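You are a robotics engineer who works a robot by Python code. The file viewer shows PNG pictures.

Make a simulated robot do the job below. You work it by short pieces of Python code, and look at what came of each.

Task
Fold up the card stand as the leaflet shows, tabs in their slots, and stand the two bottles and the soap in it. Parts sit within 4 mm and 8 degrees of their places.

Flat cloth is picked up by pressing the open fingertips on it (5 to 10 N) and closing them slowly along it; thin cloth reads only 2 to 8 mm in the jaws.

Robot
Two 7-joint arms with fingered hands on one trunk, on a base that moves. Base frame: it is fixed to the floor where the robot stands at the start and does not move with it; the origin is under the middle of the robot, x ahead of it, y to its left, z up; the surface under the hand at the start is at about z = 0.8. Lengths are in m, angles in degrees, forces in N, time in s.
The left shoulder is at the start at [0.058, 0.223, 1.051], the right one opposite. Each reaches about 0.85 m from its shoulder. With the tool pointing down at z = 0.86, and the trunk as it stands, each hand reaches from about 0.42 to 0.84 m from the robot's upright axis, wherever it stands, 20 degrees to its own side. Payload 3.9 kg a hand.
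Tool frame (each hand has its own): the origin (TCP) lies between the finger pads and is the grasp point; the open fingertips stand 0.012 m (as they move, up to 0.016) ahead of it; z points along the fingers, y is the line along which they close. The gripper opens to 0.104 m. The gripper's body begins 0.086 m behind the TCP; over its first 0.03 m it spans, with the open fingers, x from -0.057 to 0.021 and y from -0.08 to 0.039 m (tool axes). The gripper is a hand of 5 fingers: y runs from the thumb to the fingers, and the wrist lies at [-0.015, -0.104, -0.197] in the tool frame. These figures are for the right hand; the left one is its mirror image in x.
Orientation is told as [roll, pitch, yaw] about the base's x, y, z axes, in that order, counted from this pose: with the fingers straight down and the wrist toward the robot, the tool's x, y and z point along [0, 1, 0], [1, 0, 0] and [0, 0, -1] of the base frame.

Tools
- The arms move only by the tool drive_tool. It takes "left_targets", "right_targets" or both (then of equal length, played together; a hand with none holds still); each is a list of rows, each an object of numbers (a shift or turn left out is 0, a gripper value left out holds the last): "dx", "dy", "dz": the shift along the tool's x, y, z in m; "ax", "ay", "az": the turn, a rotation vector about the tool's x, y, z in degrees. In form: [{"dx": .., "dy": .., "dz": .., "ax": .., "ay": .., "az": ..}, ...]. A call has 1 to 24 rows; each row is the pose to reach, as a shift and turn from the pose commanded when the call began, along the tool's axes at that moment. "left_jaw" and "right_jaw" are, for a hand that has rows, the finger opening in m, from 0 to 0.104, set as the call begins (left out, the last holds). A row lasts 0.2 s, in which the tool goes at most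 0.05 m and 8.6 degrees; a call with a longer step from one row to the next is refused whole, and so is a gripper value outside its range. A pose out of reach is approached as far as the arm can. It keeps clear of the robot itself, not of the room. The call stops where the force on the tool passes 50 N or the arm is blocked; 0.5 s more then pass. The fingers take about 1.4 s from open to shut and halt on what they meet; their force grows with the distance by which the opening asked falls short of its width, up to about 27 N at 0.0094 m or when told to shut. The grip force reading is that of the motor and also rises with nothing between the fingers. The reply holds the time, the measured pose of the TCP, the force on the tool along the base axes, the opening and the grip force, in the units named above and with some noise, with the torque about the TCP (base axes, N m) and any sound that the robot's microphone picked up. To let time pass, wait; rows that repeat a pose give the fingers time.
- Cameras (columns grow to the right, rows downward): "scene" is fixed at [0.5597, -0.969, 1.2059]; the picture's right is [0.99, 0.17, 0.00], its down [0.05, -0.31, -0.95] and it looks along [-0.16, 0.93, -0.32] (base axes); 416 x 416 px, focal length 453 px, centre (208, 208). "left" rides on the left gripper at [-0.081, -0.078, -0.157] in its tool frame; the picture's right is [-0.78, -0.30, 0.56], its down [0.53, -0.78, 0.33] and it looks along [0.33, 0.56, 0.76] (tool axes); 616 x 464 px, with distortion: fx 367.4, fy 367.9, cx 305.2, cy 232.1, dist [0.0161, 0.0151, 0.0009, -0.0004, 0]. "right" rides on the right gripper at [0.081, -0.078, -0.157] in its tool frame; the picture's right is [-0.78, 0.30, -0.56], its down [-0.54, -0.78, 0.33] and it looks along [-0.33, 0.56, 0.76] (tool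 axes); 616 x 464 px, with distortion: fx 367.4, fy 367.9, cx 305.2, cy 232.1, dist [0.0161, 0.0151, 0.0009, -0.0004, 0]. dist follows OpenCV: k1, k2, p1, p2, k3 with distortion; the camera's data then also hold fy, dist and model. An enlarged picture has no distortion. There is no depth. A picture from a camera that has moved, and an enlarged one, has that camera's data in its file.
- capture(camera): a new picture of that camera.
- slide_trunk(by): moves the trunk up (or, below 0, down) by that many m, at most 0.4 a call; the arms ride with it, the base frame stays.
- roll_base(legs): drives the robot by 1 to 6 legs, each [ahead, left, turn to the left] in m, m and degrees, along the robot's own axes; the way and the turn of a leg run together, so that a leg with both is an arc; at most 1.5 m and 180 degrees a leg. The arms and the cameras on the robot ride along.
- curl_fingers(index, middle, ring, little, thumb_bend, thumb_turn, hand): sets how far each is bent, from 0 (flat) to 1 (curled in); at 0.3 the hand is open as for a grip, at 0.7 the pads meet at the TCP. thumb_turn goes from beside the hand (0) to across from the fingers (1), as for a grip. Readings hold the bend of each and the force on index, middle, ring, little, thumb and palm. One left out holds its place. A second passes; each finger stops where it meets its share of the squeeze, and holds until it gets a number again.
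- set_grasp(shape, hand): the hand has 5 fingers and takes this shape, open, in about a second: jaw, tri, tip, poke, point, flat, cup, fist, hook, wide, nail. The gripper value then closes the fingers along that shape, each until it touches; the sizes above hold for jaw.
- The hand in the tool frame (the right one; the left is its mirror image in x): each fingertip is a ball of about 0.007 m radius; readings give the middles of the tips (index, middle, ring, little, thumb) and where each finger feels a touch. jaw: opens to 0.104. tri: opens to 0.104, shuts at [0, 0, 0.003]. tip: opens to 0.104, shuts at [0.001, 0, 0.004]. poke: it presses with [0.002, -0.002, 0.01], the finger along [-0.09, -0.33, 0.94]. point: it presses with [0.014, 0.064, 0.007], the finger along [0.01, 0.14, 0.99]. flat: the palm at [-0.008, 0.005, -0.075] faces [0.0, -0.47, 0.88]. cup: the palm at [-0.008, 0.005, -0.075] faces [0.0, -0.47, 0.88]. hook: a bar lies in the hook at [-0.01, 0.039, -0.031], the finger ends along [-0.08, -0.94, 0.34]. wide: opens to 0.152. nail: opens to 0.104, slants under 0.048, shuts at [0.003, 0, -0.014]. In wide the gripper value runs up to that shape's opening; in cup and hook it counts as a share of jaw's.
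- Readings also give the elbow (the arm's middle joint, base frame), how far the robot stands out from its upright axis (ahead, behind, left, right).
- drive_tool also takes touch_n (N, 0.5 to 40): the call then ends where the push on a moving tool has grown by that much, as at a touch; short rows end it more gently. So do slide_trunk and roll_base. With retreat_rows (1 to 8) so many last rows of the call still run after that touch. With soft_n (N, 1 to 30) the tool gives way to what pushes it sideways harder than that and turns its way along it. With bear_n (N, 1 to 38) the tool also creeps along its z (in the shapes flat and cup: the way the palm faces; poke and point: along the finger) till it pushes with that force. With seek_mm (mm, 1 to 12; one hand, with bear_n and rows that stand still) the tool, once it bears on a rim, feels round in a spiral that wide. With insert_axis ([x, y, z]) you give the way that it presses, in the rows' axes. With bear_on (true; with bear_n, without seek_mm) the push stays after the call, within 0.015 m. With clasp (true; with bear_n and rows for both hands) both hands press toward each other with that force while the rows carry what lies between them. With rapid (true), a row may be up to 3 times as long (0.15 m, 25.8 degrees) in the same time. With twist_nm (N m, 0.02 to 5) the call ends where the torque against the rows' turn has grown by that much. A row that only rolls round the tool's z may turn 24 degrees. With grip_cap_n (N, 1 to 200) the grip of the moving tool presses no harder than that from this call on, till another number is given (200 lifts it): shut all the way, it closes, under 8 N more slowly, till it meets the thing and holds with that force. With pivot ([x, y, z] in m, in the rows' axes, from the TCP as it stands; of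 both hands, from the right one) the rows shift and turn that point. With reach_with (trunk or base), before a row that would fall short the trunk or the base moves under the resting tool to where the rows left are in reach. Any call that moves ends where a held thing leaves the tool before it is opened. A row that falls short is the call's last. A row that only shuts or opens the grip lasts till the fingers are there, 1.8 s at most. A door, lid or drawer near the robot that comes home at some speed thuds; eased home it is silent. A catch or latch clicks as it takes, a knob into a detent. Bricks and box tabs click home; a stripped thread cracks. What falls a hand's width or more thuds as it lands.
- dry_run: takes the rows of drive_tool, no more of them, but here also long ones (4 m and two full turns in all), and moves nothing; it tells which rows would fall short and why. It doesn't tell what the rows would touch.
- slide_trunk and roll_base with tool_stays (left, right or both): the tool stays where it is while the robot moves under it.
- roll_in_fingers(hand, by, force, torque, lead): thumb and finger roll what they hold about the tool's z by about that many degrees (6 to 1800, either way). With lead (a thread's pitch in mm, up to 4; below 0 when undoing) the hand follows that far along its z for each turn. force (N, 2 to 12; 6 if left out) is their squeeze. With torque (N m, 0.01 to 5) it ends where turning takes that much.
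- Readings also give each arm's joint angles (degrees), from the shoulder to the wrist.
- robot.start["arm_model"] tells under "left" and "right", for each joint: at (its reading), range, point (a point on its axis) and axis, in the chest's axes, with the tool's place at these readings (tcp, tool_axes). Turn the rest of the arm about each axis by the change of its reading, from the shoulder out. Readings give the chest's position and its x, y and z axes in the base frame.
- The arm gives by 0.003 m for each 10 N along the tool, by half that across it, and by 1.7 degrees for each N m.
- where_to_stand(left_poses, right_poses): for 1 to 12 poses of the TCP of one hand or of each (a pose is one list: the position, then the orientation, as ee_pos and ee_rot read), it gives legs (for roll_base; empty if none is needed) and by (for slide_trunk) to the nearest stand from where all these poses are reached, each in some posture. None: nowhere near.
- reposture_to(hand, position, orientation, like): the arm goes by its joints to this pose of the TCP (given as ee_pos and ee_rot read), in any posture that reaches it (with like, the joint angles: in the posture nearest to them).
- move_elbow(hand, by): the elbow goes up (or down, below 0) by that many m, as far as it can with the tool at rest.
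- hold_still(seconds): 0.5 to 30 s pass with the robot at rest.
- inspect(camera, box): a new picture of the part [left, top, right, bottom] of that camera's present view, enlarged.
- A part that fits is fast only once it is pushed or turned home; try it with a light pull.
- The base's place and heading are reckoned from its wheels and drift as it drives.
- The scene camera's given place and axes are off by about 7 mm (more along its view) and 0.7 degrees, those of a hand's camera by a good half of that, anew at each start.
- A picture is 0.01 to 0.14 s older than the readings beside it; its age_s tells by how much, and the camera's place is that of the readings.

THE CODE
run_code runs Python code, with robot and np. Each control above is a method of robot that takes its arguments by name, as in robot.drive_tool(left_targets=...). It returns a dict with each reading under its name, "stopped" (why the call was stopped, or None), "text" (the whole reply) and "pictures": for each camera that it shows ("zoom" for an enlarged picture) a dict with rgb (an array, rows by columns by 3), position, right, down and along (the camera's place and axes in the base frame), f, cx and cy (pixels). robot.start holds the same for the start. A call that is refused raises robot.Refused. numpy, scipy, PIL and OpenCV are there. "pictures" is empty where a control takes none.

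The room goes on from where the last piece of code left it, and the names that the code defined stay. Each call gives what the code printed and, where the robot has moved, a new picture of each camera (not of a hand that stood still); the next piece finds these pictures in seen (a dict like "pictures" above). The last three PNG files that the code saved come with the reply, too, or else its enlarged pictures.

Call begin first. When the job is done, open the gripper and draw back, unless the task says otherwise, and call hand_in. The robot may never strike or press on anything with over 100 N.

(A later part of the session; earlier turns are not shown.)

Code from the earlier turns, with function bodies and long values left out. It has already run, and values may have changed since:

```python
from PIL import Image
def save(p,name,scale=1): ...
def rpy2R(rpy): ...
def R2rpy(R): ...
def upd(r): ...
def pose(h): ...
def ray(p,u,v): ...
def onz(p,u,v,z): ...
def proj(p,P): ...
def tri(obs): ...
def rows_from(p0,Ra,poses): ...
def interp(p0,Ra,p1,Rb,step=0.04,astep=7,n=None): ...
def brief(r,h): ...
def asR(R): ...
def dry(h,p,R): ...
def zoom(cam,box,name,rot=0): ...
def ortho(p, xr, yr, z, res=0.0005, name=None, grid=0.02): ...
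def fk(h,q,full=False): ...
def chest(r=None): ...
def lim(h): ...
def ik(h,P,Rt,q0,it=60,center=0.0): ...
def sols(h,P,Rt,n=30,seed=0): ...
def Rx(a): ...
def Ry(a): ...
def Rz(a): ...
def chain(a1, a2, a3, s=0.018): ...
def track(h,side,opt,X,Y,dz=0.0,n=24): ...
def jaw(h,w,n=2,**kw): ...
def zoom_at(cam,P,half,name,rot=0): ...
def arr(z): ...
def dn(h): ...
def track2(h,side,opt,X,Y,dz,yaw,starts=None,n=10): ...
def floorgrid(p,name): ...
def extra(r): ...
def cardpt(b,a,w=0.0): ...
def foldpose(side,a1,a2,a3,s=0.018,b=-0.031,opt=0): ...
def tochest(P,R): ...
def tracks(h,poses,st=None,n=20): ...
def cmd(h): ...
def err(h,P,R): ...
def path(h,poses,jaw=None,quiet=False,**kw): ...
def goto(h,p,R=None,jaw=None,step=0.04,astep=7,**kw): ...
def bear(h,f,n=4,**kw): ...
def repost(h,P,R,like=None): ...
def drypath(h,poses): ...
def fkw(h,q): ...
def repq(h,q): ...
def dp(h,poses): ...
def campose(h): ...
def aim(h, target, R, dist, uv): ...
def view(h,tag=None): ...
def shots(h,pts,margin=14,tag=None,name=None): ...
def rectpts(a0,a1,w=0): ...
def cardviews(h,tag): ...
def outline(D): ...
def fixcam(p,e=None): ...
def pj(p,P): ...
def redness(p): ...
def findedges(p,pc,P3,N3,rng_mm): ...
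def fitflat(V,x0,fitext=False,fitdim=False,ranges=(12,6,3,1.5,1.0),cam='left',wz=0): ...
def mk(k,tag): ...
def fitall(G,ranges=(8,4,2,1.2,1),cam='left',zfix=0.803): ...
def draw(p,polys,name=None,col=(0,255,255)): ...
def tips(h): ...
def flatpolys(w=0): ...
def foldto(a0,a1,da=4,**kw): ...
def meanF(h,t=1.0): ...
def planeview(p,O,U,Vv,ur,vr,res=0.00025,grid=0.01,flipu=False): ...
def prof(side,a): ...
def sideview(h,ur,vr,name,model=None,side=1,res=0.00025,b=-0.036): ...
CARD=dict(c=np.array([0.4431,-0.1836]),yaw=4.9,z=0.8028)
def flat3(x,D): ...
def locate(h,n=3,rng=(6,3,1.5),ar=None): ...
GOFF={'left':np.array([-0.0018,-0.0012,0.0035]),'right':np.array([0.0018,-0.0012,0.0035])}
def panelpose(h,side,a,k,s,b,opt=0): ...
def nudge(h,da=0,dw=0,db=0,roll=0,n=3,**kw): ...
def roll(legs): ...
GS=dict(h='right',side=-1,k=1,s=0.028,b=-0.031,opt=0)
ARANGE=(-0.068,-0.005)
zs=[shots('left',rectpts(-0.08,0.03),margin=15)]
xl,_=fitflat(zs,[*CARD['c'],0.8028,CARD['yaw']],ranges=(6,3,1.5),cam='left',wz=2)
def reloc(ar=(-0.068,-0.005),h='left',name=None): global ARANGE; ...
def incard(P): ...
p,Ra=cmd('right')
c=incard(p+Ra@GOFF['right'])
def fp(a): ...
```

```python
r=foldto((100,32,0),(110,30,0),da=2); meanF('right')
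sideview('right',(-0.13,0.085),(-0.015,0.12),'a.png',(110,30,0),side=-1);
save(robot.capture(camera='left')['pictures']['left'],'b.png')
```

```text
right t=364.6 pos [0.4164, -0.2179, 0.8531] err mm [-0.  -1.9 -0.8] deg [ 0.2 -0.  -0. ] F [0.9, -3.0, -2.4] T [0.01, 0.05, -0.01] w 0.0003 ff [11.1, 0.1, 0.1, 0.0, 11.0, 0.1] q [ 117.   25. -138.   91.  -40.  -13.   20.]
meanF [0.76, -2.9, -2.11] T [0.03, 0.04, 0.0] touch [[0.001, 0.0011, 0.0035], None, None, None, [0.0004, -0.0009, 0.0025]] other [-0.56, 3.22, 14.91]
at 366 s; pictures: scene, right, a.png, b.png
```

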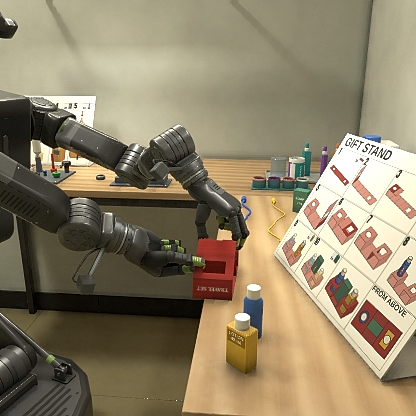

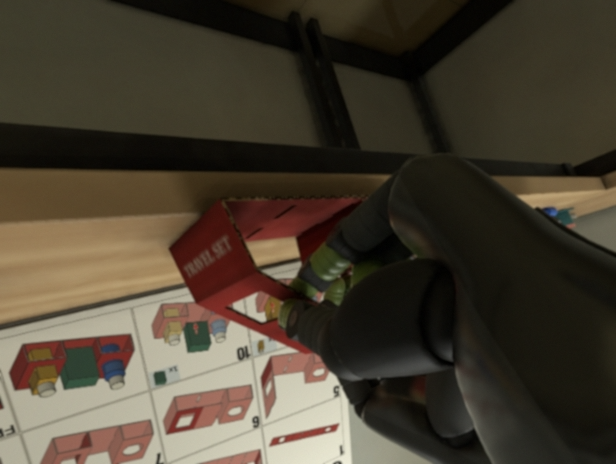

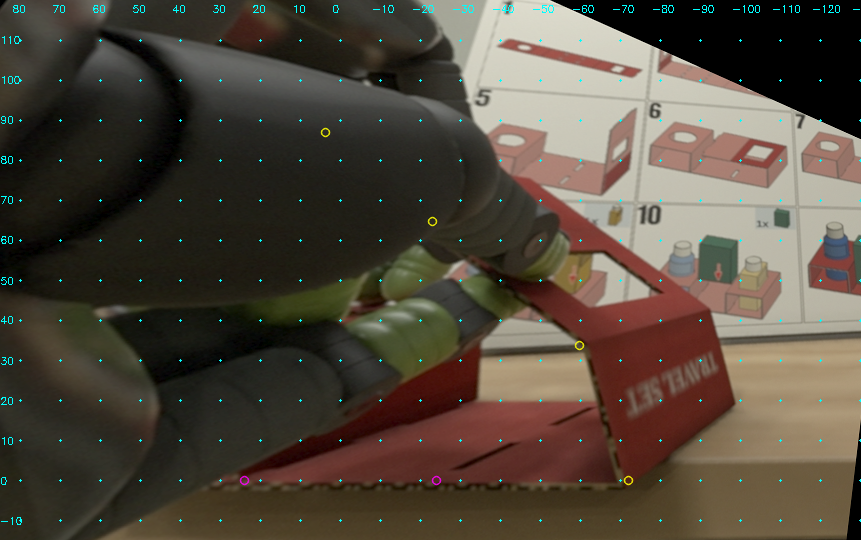

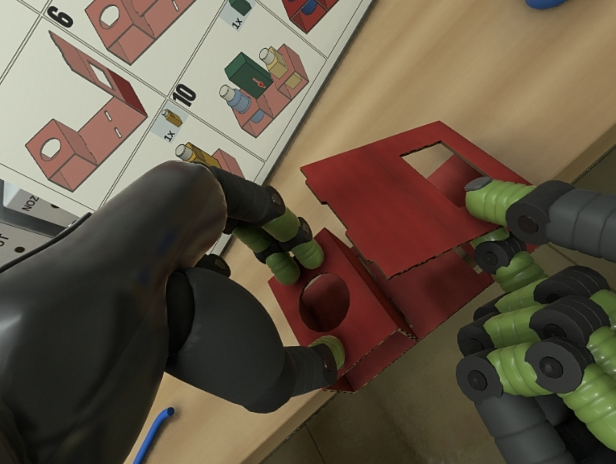

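```python
r=foldto((110,30,0),(120,27,0),da=2,touch_n=6); meanF('right')
sideview('right',(-0.13,0.085),(-0.015,0.12),'a.png',(120,27,0),side=-1);
save(robot.capture(camera='left')['pictures']['left'],'b.png')
r=foldto((120,27,0),(90,28,0),da=3); meanF('right')
r=jaw('right',0.04,n=3); meanF('right',0.5)
sideview('right',(-0.13,0.085),(-0.015,0.12),'c.png',(90,28,0),side=-1);
```

```text
right t=367.2 pos [0.4151, -0.2103, 0.847] err mm [-1.  -2.  -1.2] deg [0.1 0.1 0.1] F [-1.8, -3.4, -1.0] T [0.0, 0.02, 0.01] w 0.0003 ff [11.4, 0.0, 0.0, 0.1, 11.1, 0.0] q [ 120.   19. -144.   92.  -28.  -16.   10.]
meanF [-0.44, -3.09, -1.88] T [0.0, 0.05, 0.01] touch [[0.0008, 0.0003, 0.0042], None, None, None, [0.001, -0.0008, 0.0012]] other [-0.39, 1.73, 14.35] 
right t=370.7 pos [0.4156, -0.2371, 0.8631] err mm [-1.7 -0.3 -0.4] deg [-0.1 -0.  -0.1] F [-1.4, 1.6, -0.7] T [0.02, 0.02, 0.03] w 0.0003 ff [11.6, 0.0, 0.0, 0.1, 10.3, 0.0] q [ 88.  41. -95.  87. -44.   6.  11.]
meanF [-0.58, 1.61, -0.28] T [0.05, 0.01, 0.03] touch [[0.0021, 0.0022, 0.0033], None, None, None, [-0.0005, 0.0, 0.0025]] other [1.25, -0.88, 14.6] 
meanF [-0.02, -0.23, -0.09] T [0.01, 0.01, 0.01] touch None other [1.07, -0.82, 15.01]
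at 374 s; pictures: scene, right, a.png, b.png, c.png
```

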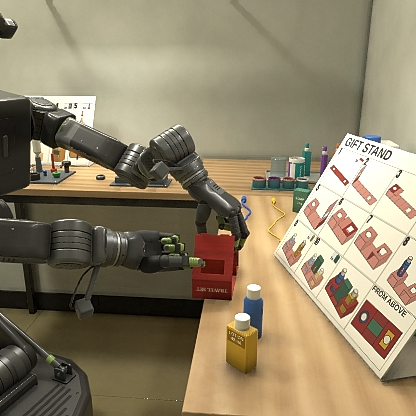

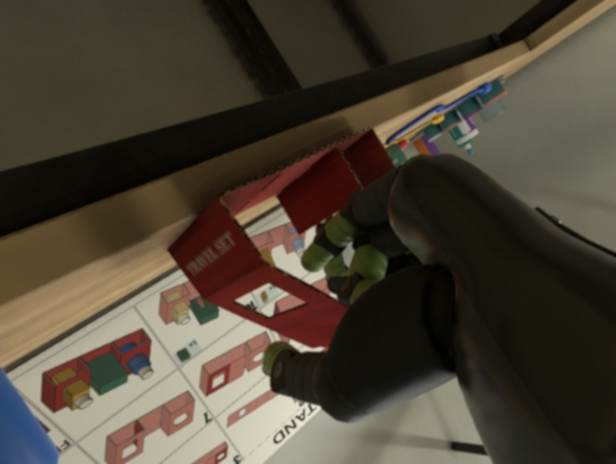

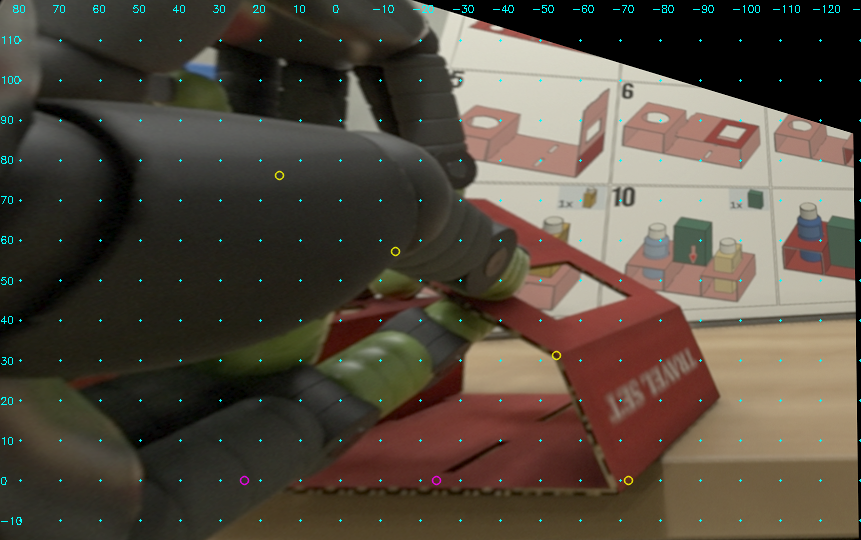

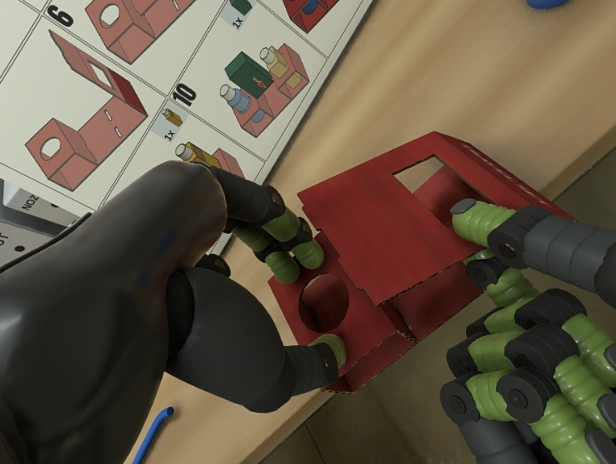

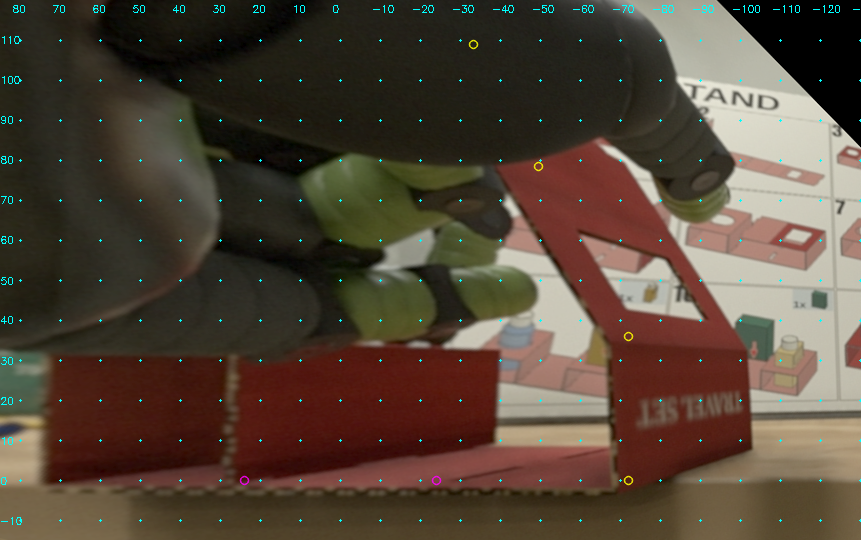

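```python
r=bear('left',9,6,bear_on=True)
p0,Ra=cmd('right')
r=goto('right',p0+Ra@[0,0,-0.03],Ra,step=0.01); upd(robot.hold_still(seconds=0.5))
reloc(name='a.png'); print(CARD)
sideview('right',(-0.13,0.085),(-0.015,0.12),'b.png',(91.6,31,0),side=-1);
```

```text
left t=375.8 stop None pos [0.4408, -0.1305, 0.8503] rot [-0.2, -0.3, -10.2] F [0.3, -1.1, 9.1] w 0.036 gf 0.1 ff [3.4, 0.0, 0.0, 0.1, 5.9, 0.1]
right t=377.7 pos [0.3872, -0.2391, 0.8636] err mm [-0.1 -0.   0.1] deg [-0.   0.1 -0.1] F [-0.1, -0.5, -0.5] T [0.02, 0.0, -0.01] w 0.0415 ff [0.0, 0.0, 0.0, 0.0, 0.0, 0.0] q [  90.   45. -100.   94.  -43.    2.   12.]
n 37 med err mm 0.06 pose [ 0.4441 -0.1777  0.8028  1.4903] ext [-0.2842 -1.1846  3.2079] [-0.0538 -0.0661 -0.5148]
n 31 med err mm 0.06 pose [ 0.4441 -0.1777  0.8028  1.5351] ext [-0.2842 -1.1846  3.2079] [-0.0538 -0.0661 -0.5148]
{'c': array([ 0.4441, -0.1777]), 'yaw': 1.51271290278688, 'z': 0.8028}
at 378 s; pictures: scene, right, a.png, b.png
```

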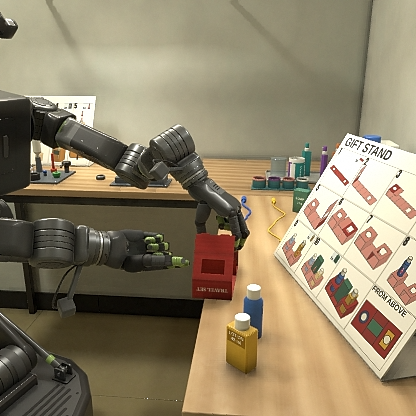

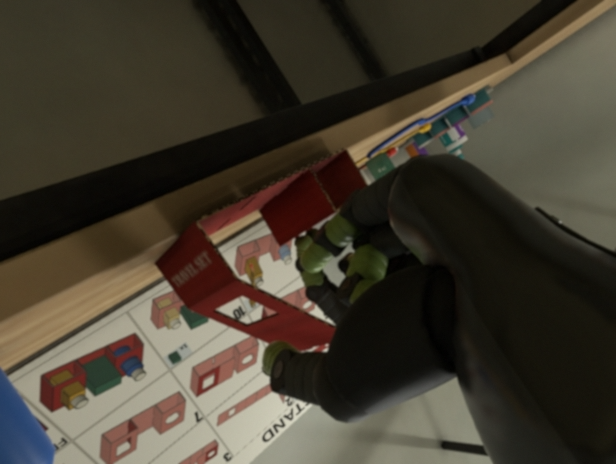

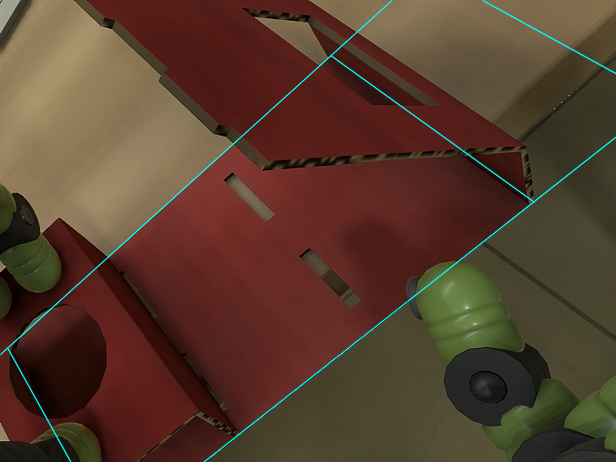

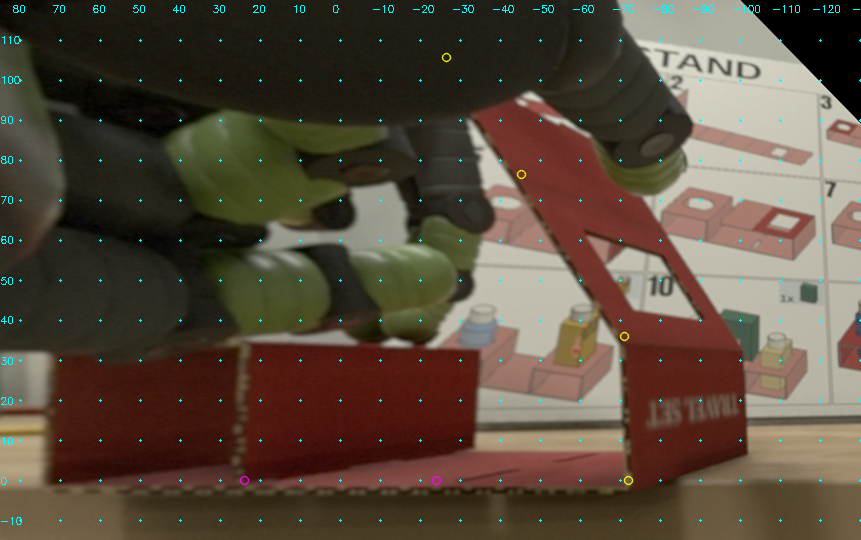

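```python
GS.update(s=0.025,b=-0.0275,dyaw=0)
A0=(91.6,32,0)
P,R=fp(A0)
r=jaw('right',0.02)
r=goto('right',P+R@[0,0,-0.03],R,step=0.01)
dp('right',[fp(a) for a in [A0,(90,70,0),(86,94,0),(80,106,0),(77,116,0)]])
r=goto('right',P,R,step=0.005)
r=jaw('right',0.0,n=3,grip_cap_n=12); meanF('right')
r=foldto(A0,(89,65,0),da=3); meanF('right')
sideview('right',(-0.11,0.085),(-0.015,0.10),'a.png',(89,65,0),side=-1);
r=foldto((89,65,0),(86,92,0),da=3,touch_n=5); meanF('right')
sideview('right',(-0.11,0.085),(-0.015,0.10),'b.png',(86,92,0),side=-1);
save(robot.capture(camera='left')['pictures']['left'],'c.png')
```

```text
right t=380.8 pos [0.3849, -0.2349, 0.8599] err mm [ 0.4 -0.5  0.5] deg [0.1 0.  0.1] F [-0.3, 0.0, -0.1] T [-0.01, 0.0, 0.03] w 0.0195 ff [0.1, 0.0, 0.0, 0.1, 0.0, 0.1] q [ 103.   41. -118.   97.  -39.   -9.   14.]
every row is in reach
right fingertips at the last pose, as now bent (base frame): [[0.419, -0.236, 0.813], [0.367, -0.225, 0.831], [0.359, -0.208, 0.831], [0.352, -0.197, 0.83], [0.417, -0.229, 0.847]]
right t=382.7 pos [0.4143, -0.2336, 0.8599] err mm [-0.2  0.   0.5] deg [ 0.1  0.3 -0.1] F [-0.8, -0.8, 0.5] T [0.03, 0.01, -0.03] w 0.0195 ff [0.1, 0.0, 0.1, 0.0, 0.1, 0.0] q [ 100.   38. -113.   90.  -40.   -5.   14.]
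meanF [0.72, 1.77, 0.44] T [0.02, 0.02, 0.03] touch [[0.0049, 0.0026, 0.0037], None, None, None, [0.0018, 0.0002, 0.0029]] other [0.03, -0.41, 9.12] 
right t=388.1 pos [0.4158, -0.2254, 0.8481] err mm [ 1.5  1.1 -0.4] deg [0.2 0.2 0.1] F [1.4, 1.7, 1.0] T [0.01, 0.01, 0.0] w 0.0 ff [11.6, 0.0, 0.1, 0.0, 12.1, 0.0] q [ 123.   17. -147.   94.  -12.  -19.   -6.]
meanF [0.62, 1.35, 0.9] T [0.01, 0.04, 0.01] touch [[0.0046, 0.0025, 0.0035], None, None, None, [0.004, -0.0001, 0.0034]] other [0.41, -1.13, 8.87] 
right t=391.5 pos [0.4135, -0.2242, 0.8374] err mm [-0.8  1.9 -0. ] deg [ 0.1  0.1 -0. ] F [0.5, 2.6, -0.1] T [0.04, 0.03, 0.01] w 0.0 ff [12.0, 0.1, 0.0, 0.0, 12.1, 0.0] q [ 122.   11. -147.   94.   23.  -31.  -52.]
meanF [0.46, 2.2, 0.41] T [0.0, 0.01, 0.03] touch [[0.0045, 0.0013, 0.0041], None, None, None, [0.0048, -0.0001, 0.0035]] other [-0.66, -1.77, 8.86]
at 392 s; pictures: scene, right, a.png, b.png, c.png
```

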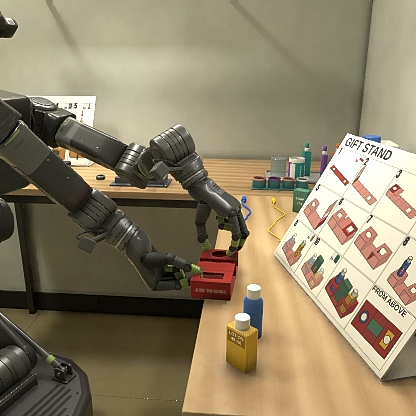

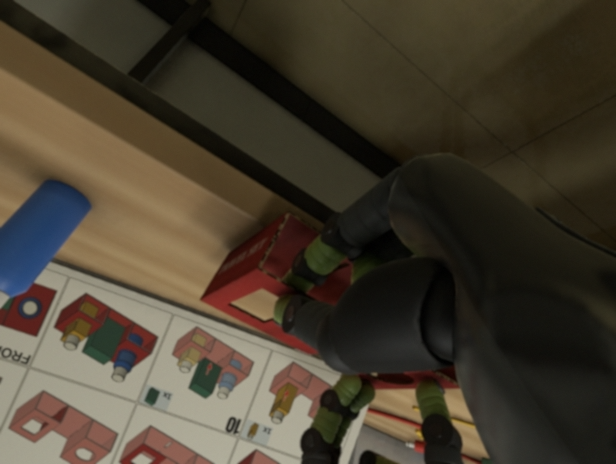

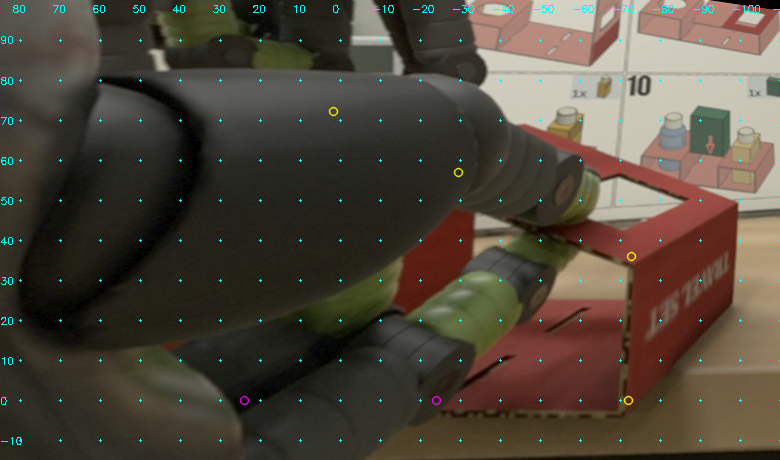

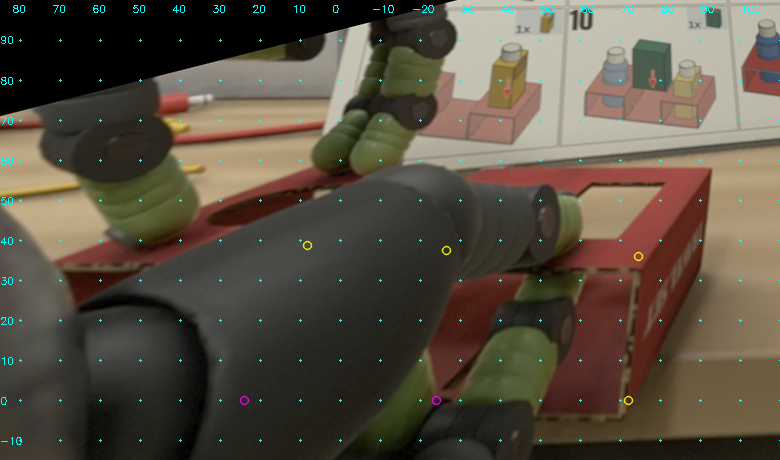

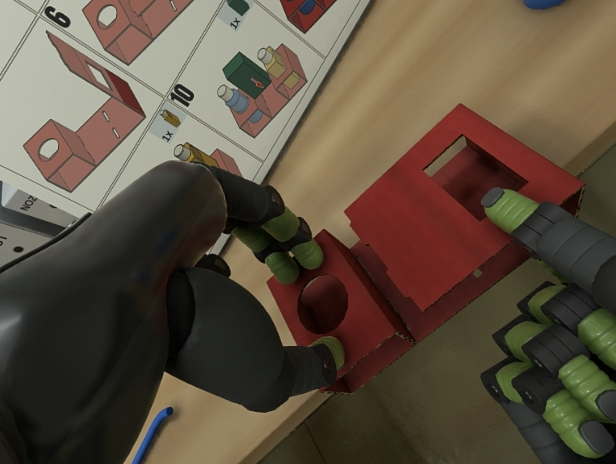

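```python
dp('right',[fp(a) for a in [(84,102,0),(83,110,0)]])
r=foldto((86,92,0),(83,110,0),da=2,touch_n=5); meanF('right')
sideview('right',(-0.11,0.05),(-0.015,0.07),'a.png',(83,110,0),side=-1,res=0.0002);
save(robot.capture(camera='left')['pictures']['left'],'b.png')
```

```text
every row is in reach
right fingertips at the last pose, as now bent (base frame): [[0.419, -0.236, 0.826], [0.355, -0.222, 0.831], [0.349, -0.205, 0.829], [0.343, -0.193, 0.828], [0.417, -0.231, 0.836]]
right t=395.4 pos [0.4152, -0.2285, 0.8302] err mm [ 0.8  0.5 -0.1] deg [ 0.3 -0.1  0.3] F [0.8, 2.2, -0.8] T [0.04, 0.0, 0.03] w 0.0 ff [11.9, 0.0, 0.0, 0.0, 12.1, 0.0] q [ 116.   11. -141.   92.   30.  -44.  -75.]
meanF [0.55, 2.36, -0.04] T [0.02, 0.04, -0.01] touch [[0.006, 0.0021, 0.0048], None, None, None, [0.0041, -0.0003, 0.0032]] other [0.8, -0.2, 9.85]
at 396 s; pictures: scene, right, a.png, b.png
```

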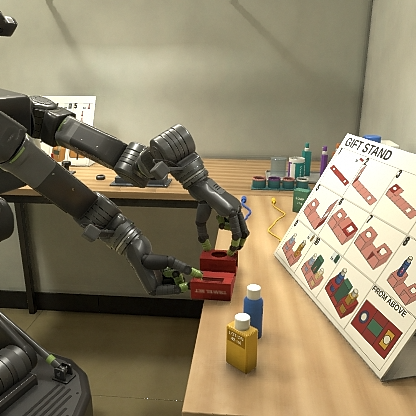

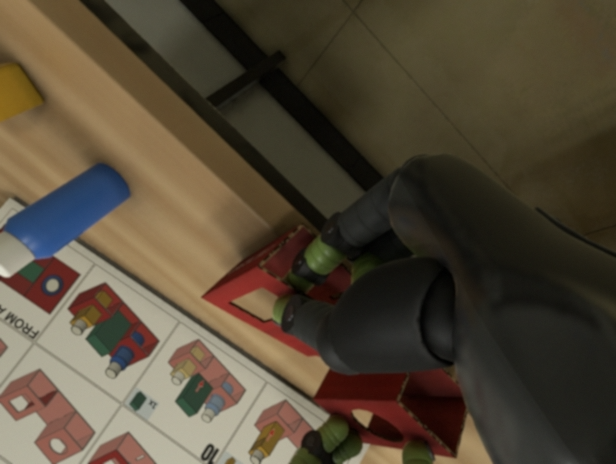

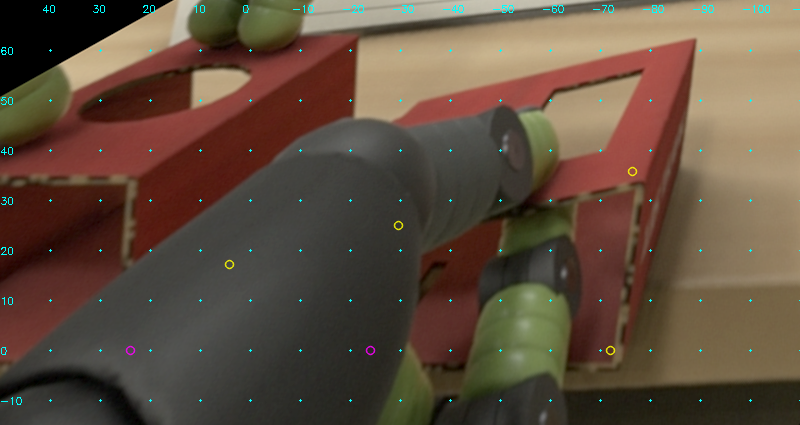

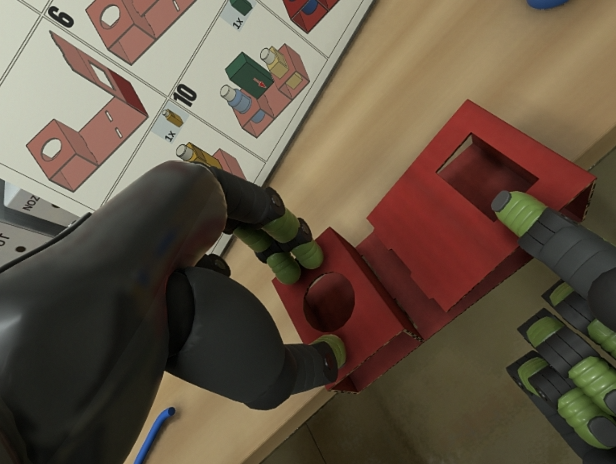

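```python
r=foldto((83,110,0),(83,115,0),da=1.5,touch_n=4); meanF('right')
sideview('right',(-0.11,0.05),(-0.015,0.07),'a.png',(83,115,0),side=-1,res=0.0002);
CARD['c']=CARD['c']+np.array([0,-0.003])
r=foldto((86,112,0),(91,84,0),da=3); meanF('right',0.5)
r=jaw('right',0.009,n=3); meanF('right',0.5)
p0,Ra=cmd('right')
r=goto('right',p0+Ra@[0,0,-0.03],Ra,step=0.005)
r=goto('right',p0+Ra@[0,0,-0.07],Ra,step=0.015)
p1,_=cmd('right')
R1=Rz(CARD['yaw'])@Rx(-70)@rpy2R([0,-90,0])
r=goto('right',p1+[0,0.0,0.02],R1)
r=jaw('right',0.02)
sideview('right',(-0.11,0.085),(-0.015,0.08),'b.png',(91,86,0),side=-1);
save(robot.capture(camera='left')['pictures']['left'],'c.png')
```

```text
right t=397.8 pos [0.4143, -0.2298, 0.829] err mm [-0.1 -0.1  0.9] deg [ 0.2 -0.1  0. ] F [-0.7, 0.5, -0.6] T [0.01, 0.02, 0.02] w 0.0 ff [11.8, 0.1, 0.0, 0.1, 11.9, 0.0] q [ 114.   14. -136.   93.   31.  -50.  -84.]
meanF [-0.14, 0.89, -0.15] T [-0.02, 0.02, 0.0] touch [[0.0065, 0.0018, 0.0035], None, None, None, [0.0047, -0.0002, 0.0033]] other [0.98, -1.95, 8.25] 
right t=401.4 pos [0.4135, -0.2263, 0.8403] err mm [-0.8 -0.3  1.4] deg [-0.1 -0.2  0.1] F [-0.5, 0.5, 0.0] T [-0.02, -0.01, -0.07] w 0.0 ff [10.6, 0.0, 0.1, 0.1, 10.8, 0.1] q [ 108.   26. -121.   95.   31.  -39.  -84.]
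meanF [-0.03, -0.76, 0.15] T [0.03, -0.01, -0.02] touch [[0.0008, 0.0011, 0.0035], None, None, None, [0.0035, -0.0008, 0.0034]] other [-1.12, -0.13, 8.98] 
meanF [0.11, 0.33, -0.14] T [-0.01, -0.02, 0.01] touch None other [0.32, -0.43, 8.92] 
right t=407.0 pos [0.3829, -0.2273, 0.8407] err mm [-1.4 -0.5  1.8] deg [-0.1 -0.2 -0. ] F [0.4, -0.1, 0.7] T [-0.02, -0.03, 0.03] w 0.0084 ff [0.0, 0.0, 0.0, 0.1, 0.0, 0.0] q [ 108.   30. -121.  102.   27.  -44.  -81.]
right t=408.1 pos [0.3443, -0.2278, 0.8406] err mm [0.  0.1 1.7] deg [-0.2 -0.2 -0. ] F [-0.9, 0.1, 0.0] T [-0.01, -0.02, 0.02] w 0.0084 ff [0.1, 0.0, 0.0, 0.0, 0.1, 0.0] q [ 108.   34. -120.  111.   24.  -49.  -79.]
right t=412.6 pos [0.3439, -0.2269, 0.8574] err mm [-0.4  1.  -1.5] deg [-0.2  0.1  0. ] F [0.1, -1.0, -0.5] T [0.0, 0.0, 0.0] w 0.0084 ff [0.0, 0.1, 0.0, 0.1, 0.1, 0.0] q [ 48.  43. -57.  97.  26.  16. -45.]
at 414 s; pictures: scene, right, a.png, b.png, c.png
```

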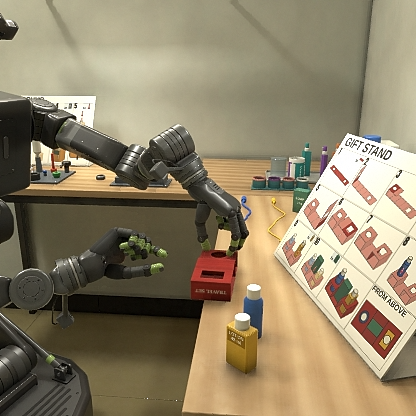

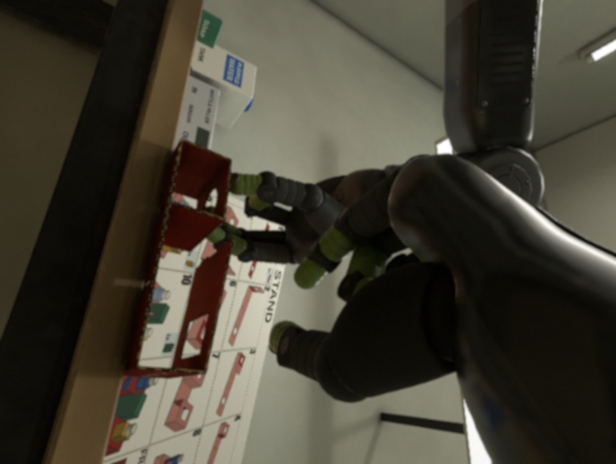

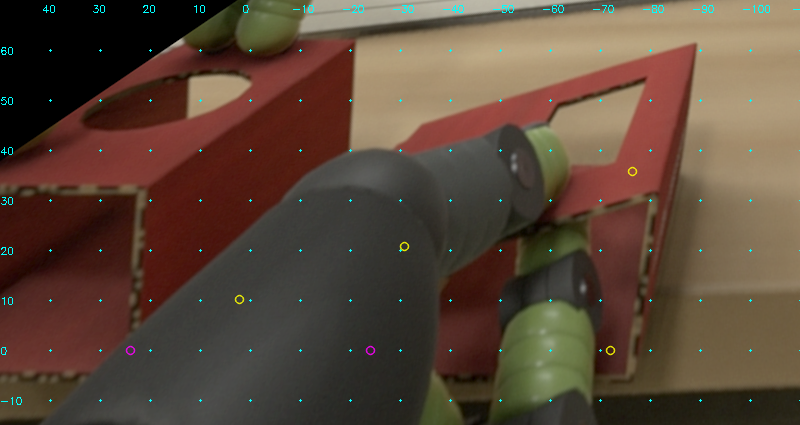

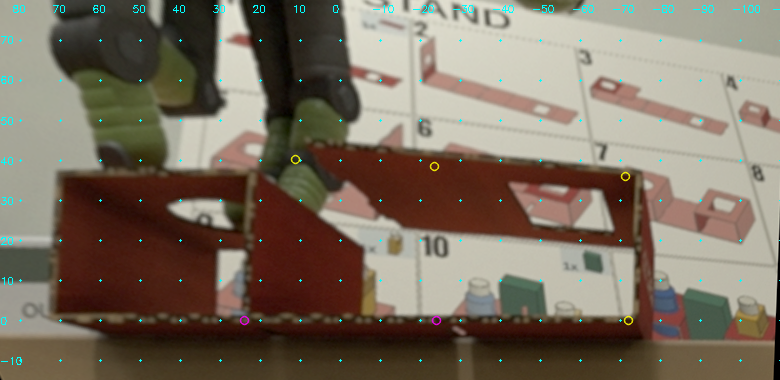

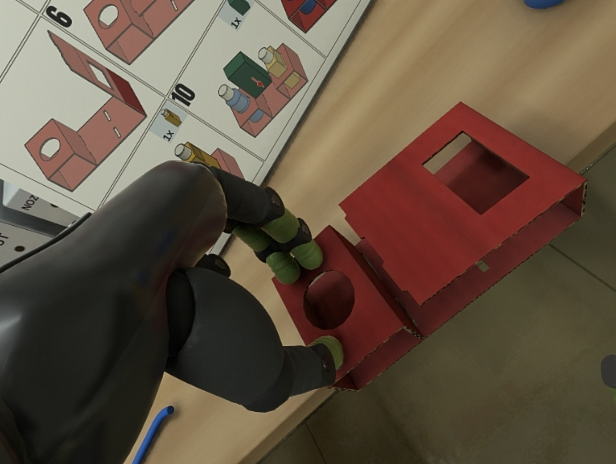

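```python
z=shots('left',[cardpt(b,a,w) for b in (-0.045,0.04) for a in (-0.08,0.075) for w in (0,0.04)],margin=5)
Rw=Rz(CARD['yaw'])
im,_=planeview(z,cardpt(0,0,0),Rw[:,1],Rw[:,0],(-0.095,0.085),(-0.055,-0.015),res=0.00015,flipu=True)
im2,_=planeview(z,cardpt(0,0,0.0375),Rw[:,1],Rw[:,0],(-0.095,0.085),(-0.05,0.05),res=0.00015,flipu=True)
Image.fromarray(np.vstack([im,im2])).save('a.png'); print(CARD)
```

```text
{'c': array([ 0.4441, -0.1807]), 'yaw': 1.51271290278688, 'z': 0.8028}
at 414 s; pictures: a.png
```

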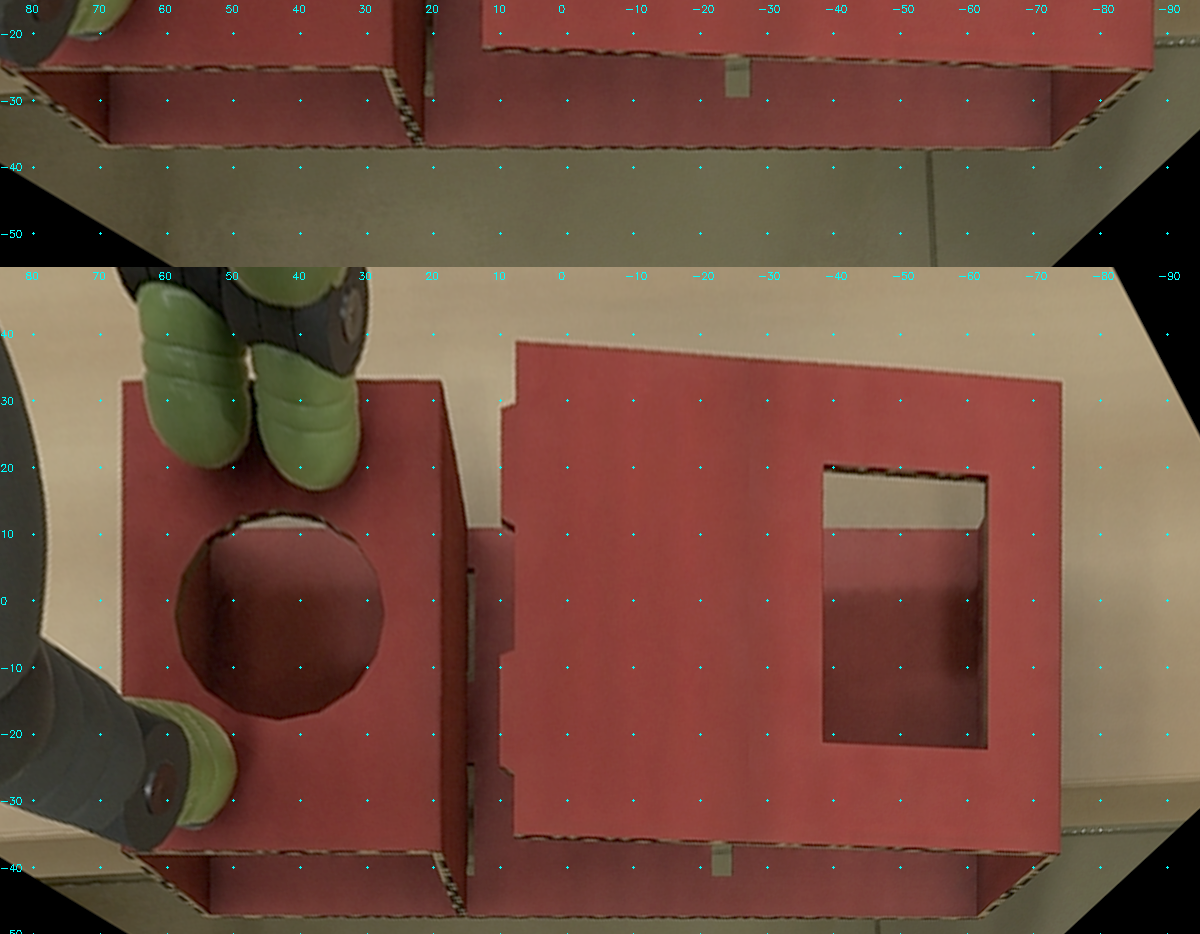

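```python
CARD['c']=CARD['c']+(Rz(CARD['yaw'])@[-0.001,-0.002,0])[:2]; CARD['yaw']=1.35
GOFF['right']=np.array([0.003,0.0,0.0035])
GS=dict(h='right',side=-1,k=2,s=0.020,b=-0.026,opt=180,dyaw=0)
A0=(90,85.2,0)
P,R=fp(A0)
r=goto('right',P+R@[0,0,-0.05],R,step=0.015)
dp('right',[fp(a) for a in [A0,(89,68,50),(88,62,119),(90,80,100),(90,90,90)]])
r=goto('right',P,R,step=0.006)
save(robot.capture(camera='left')['pictures']['left'],'b.png')
r=jaw('right',0.0,n=3,grip_cap_n=14); meanF('right')
r=foldto(A0,(90,68,48),da=3); meanF('right')
sideview('right',(-0.11,0.05),(-0.015,0.08),'a.png',(90,68,48),side=-1,res=0.0002);
save(robot.capture(camera='left')['pictures']['left'],'c.png')
```

```text
right t=417.2 pos [0.3645, -0.1917, 0.8432] err mm [ 0.7  0.1 -0. ] deg [ 0.1 -0.1  0. ] F [-0.1, 0.2, 0.0] T [0.03, 0.0, 0.04] w 0.0184 ff [0.0, 0.1, 0.0, 0.0, 0.0, 0.0] q [ 31.  12. -41.  81.  51.  43. -31.]
every row is in reach
right fingertips at the last pose, as now bent (base frame): [[0.418, -0.191, 0.821], [0.367, -0.211, 0.83], [0.358, -0.216, 0.846], [0.352, -0.217, 0.858], [0.418, -0.225, 0.821]]
right t=419.6 pos [0.4131, -0.1895, 0.843] err mm [-0.7  1.1 -0.2] deg [ 0.1 -0.1  0.1] F [-1.1, -0.2, 0.3] T [-0.03, 0.04, -0.03] w 0.0184 ff [0.1, 0.0, 0.0, 0.0, 0.0, 0.1] q [ 39.   8. -42.  68.  50.  46. -26.]
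meanF [0.58, -1.29, 0.02] T [0.02, -0.01, 0.03] touch [[0.0027, 0.002, 0.0041], None, None, None, [0.0021, 0.0005, 0.0021]] other [-0.6, 0.55, 9.66] 
right t=426.2 pos [0.4144, -0.1967, 0.848] err mm [ 0.5 -1.1 -0.3] deg [-0.  -0.  -0.2] F [0.2, 0.4, -0.5] T [0.0, -0.01, -0.05] w 0.0 ff [12.6, 0.0, 0.0, 0.1, 13.2, 0.1] q [ 44.  18. -49.  72.  40.  37. -34.]
meanF [0.6, 0.34, -0.87] T [0.05, -0.02, -0.02] touch [[0.005, 0.002, 0.0044], None, None, None, [0.0029, 0.0, 0.0032]] other [0.07, -0.57, 9.25]
at 427 s; pictures: scene, right, b.png, a.png, c.png
```

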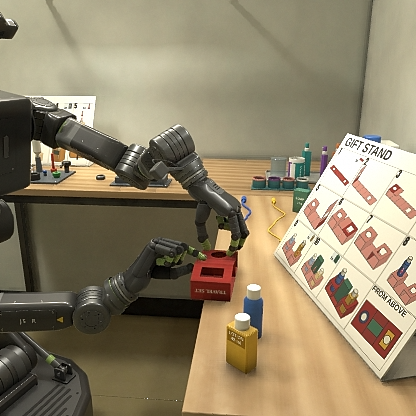

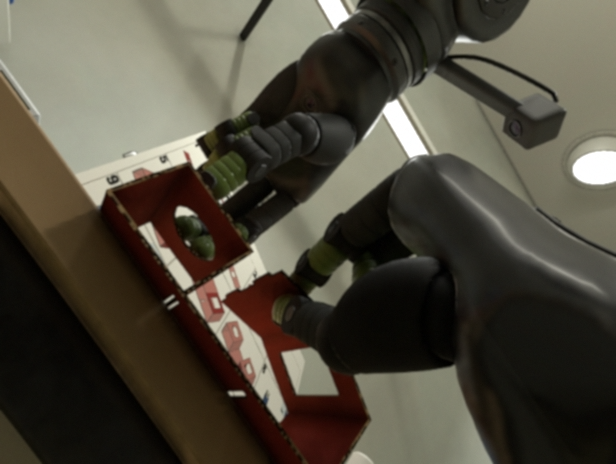

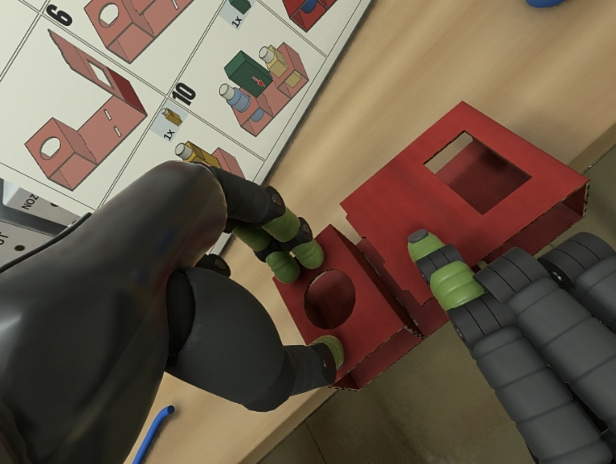

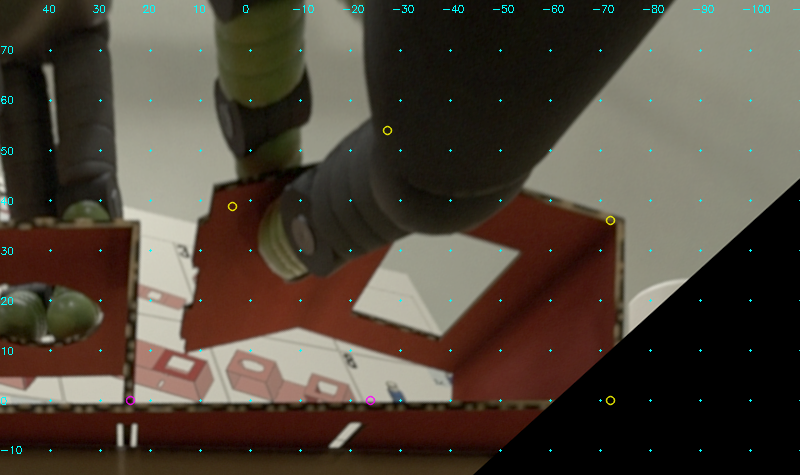

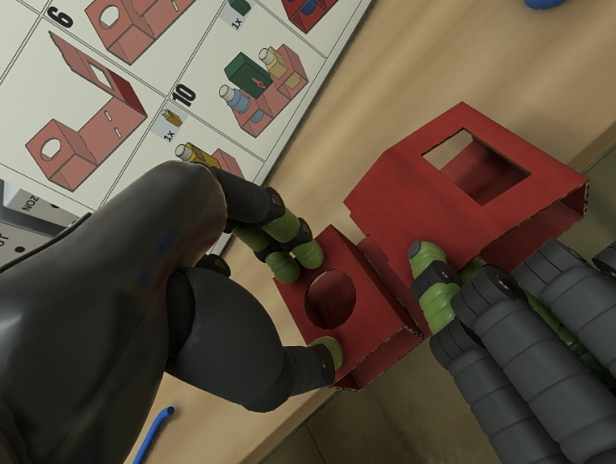

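```python
r=foldto((90,68,48),(90,64,88),da=3); meanF('right')
sideview('right',(-0.10,0.04),(-0.015,0.08),'a.png',(90,64,88),side=-1,res=0.0002);
r=foldto((90,64,88),(90,62,118),da=3); meanF('right')
sideview('right',(-0.10,0.04),(-0.015,0.08),'b.png',(90,62,118),side=-1,res=0.0002);
save(robot.capture(camera='left')['pictures']['left'],'c.png')
```

```text
right t=430.5 pos [0.4135, -0.2047, 0.8439] err mm [-0.6 -0.4  0.1] deg [ 0.  -0.3 -0.1] F [0.6, 1.3, -1.5] T [0.02, -0.02, 0.01] w 0.0 ff [12.6, 0.0, 0.1, 0.1, 12.3, 0.0] q [ 53.  29. -59.  77.  25.  24. -40.]
meanF [0.99, 0.79, -0.48] T [0.0, -0.03, 0.01] touch [[0.0037, 0.0019, 0.0039], None, None, None, [0.0023, -0.0003, 0.0023]] other [-1.69, 0.24, 9.06] 
right t=435.0 pos [0.415, -0.2134, 0.8442] err mm [ 0.7 -0.4  0.9] deg [ 0.1 -0.1 -0.2] F [-1.0, -0.4, 0.3] T [0.02, 0.01, 0.04] w 0.0 ff [12.6, 0.0, 0.1, 0.1, 13.0, 0.0] q [ 66.  37. -73.  83.  14.  11. -41.]
meanF [-0.76, -0.45, -1.08] T [0.03, 0.0, 0.04] touch [[0.0033, 0.0019, 0.0031], None, None, None, [0.0016, 0.0003, 0.0028]] other [1.33, -0.7, 8.29]
at 436 s; pictures: scene, right, a.png, b.png, c.png
```

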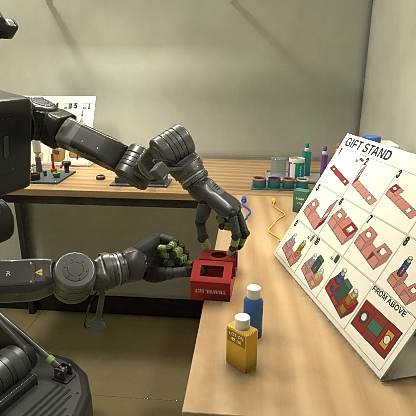

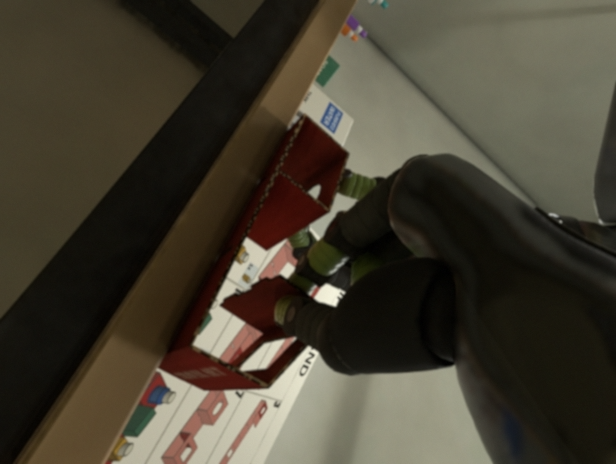

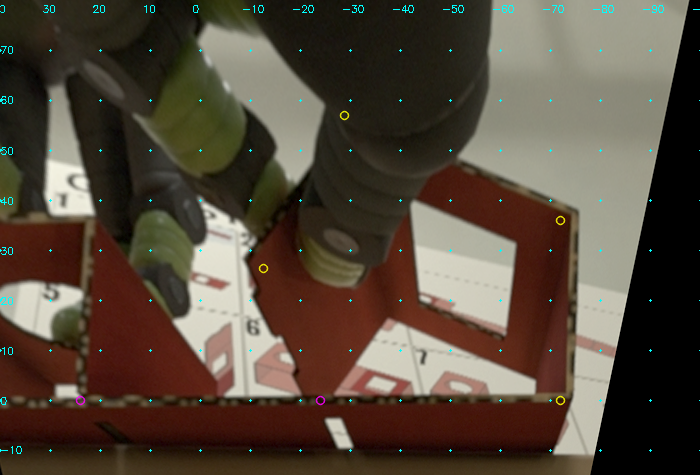

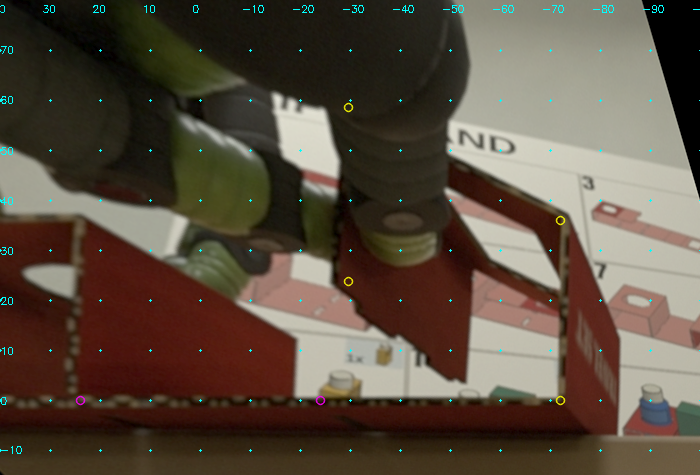

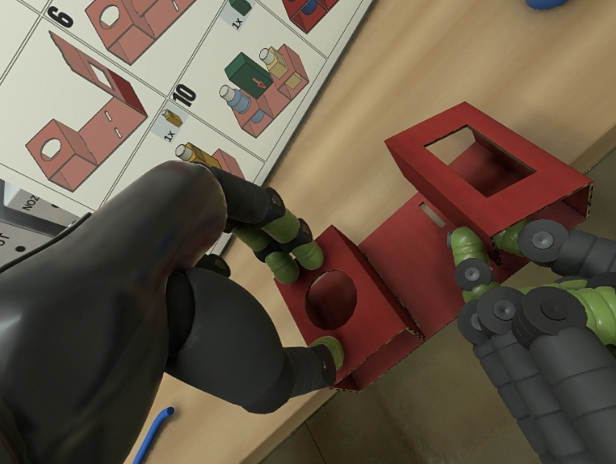

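```python
r=foldto((90,62,118),(90,82,97),da=2); meanF('right')
sideview('right',(-0.085,0.0),(-0.015,0.05),'a.png',None,side=-1,res=0.00012);
z=shots('left',[cardpt(b,a,w) for b in (-0.04,0.04) for a in (-0.01,-0.04) for w in (0,0.03)],name='b.png')
z=shots('right',[cardpt(b,a,w) for b in (-0.04,0.0) for a in (-0.01,-0.04) for w in (0,0.02)],name='c.png')
```

```text
right t=438.5 pos [0.4136, -0.2074, 0.827] err mm [-0.6  0.1 -0.5] deg [ 0.3  0.  -0.1] F [-0.6, 0.0, -0.7] T [-0.04, -0.01, 0.01] w 0.0 ff [12.7, 0.0, 0.0, 0.0, 12.6, 0.0] q [ 63.  35. -71.  81.  14.  12. -42.]
meanF [-0.06, -0.22, -0.14] T [0.0, -0.01, 0.04] touch [[0.0029, 0.0011, 0.0037], None, None, None, [0.0024, -0.0005, 0.0036]] other [0.68, 0.14, 8.92]
at 440 s; pictures: scene, right, a.png, b.png, c.png
```

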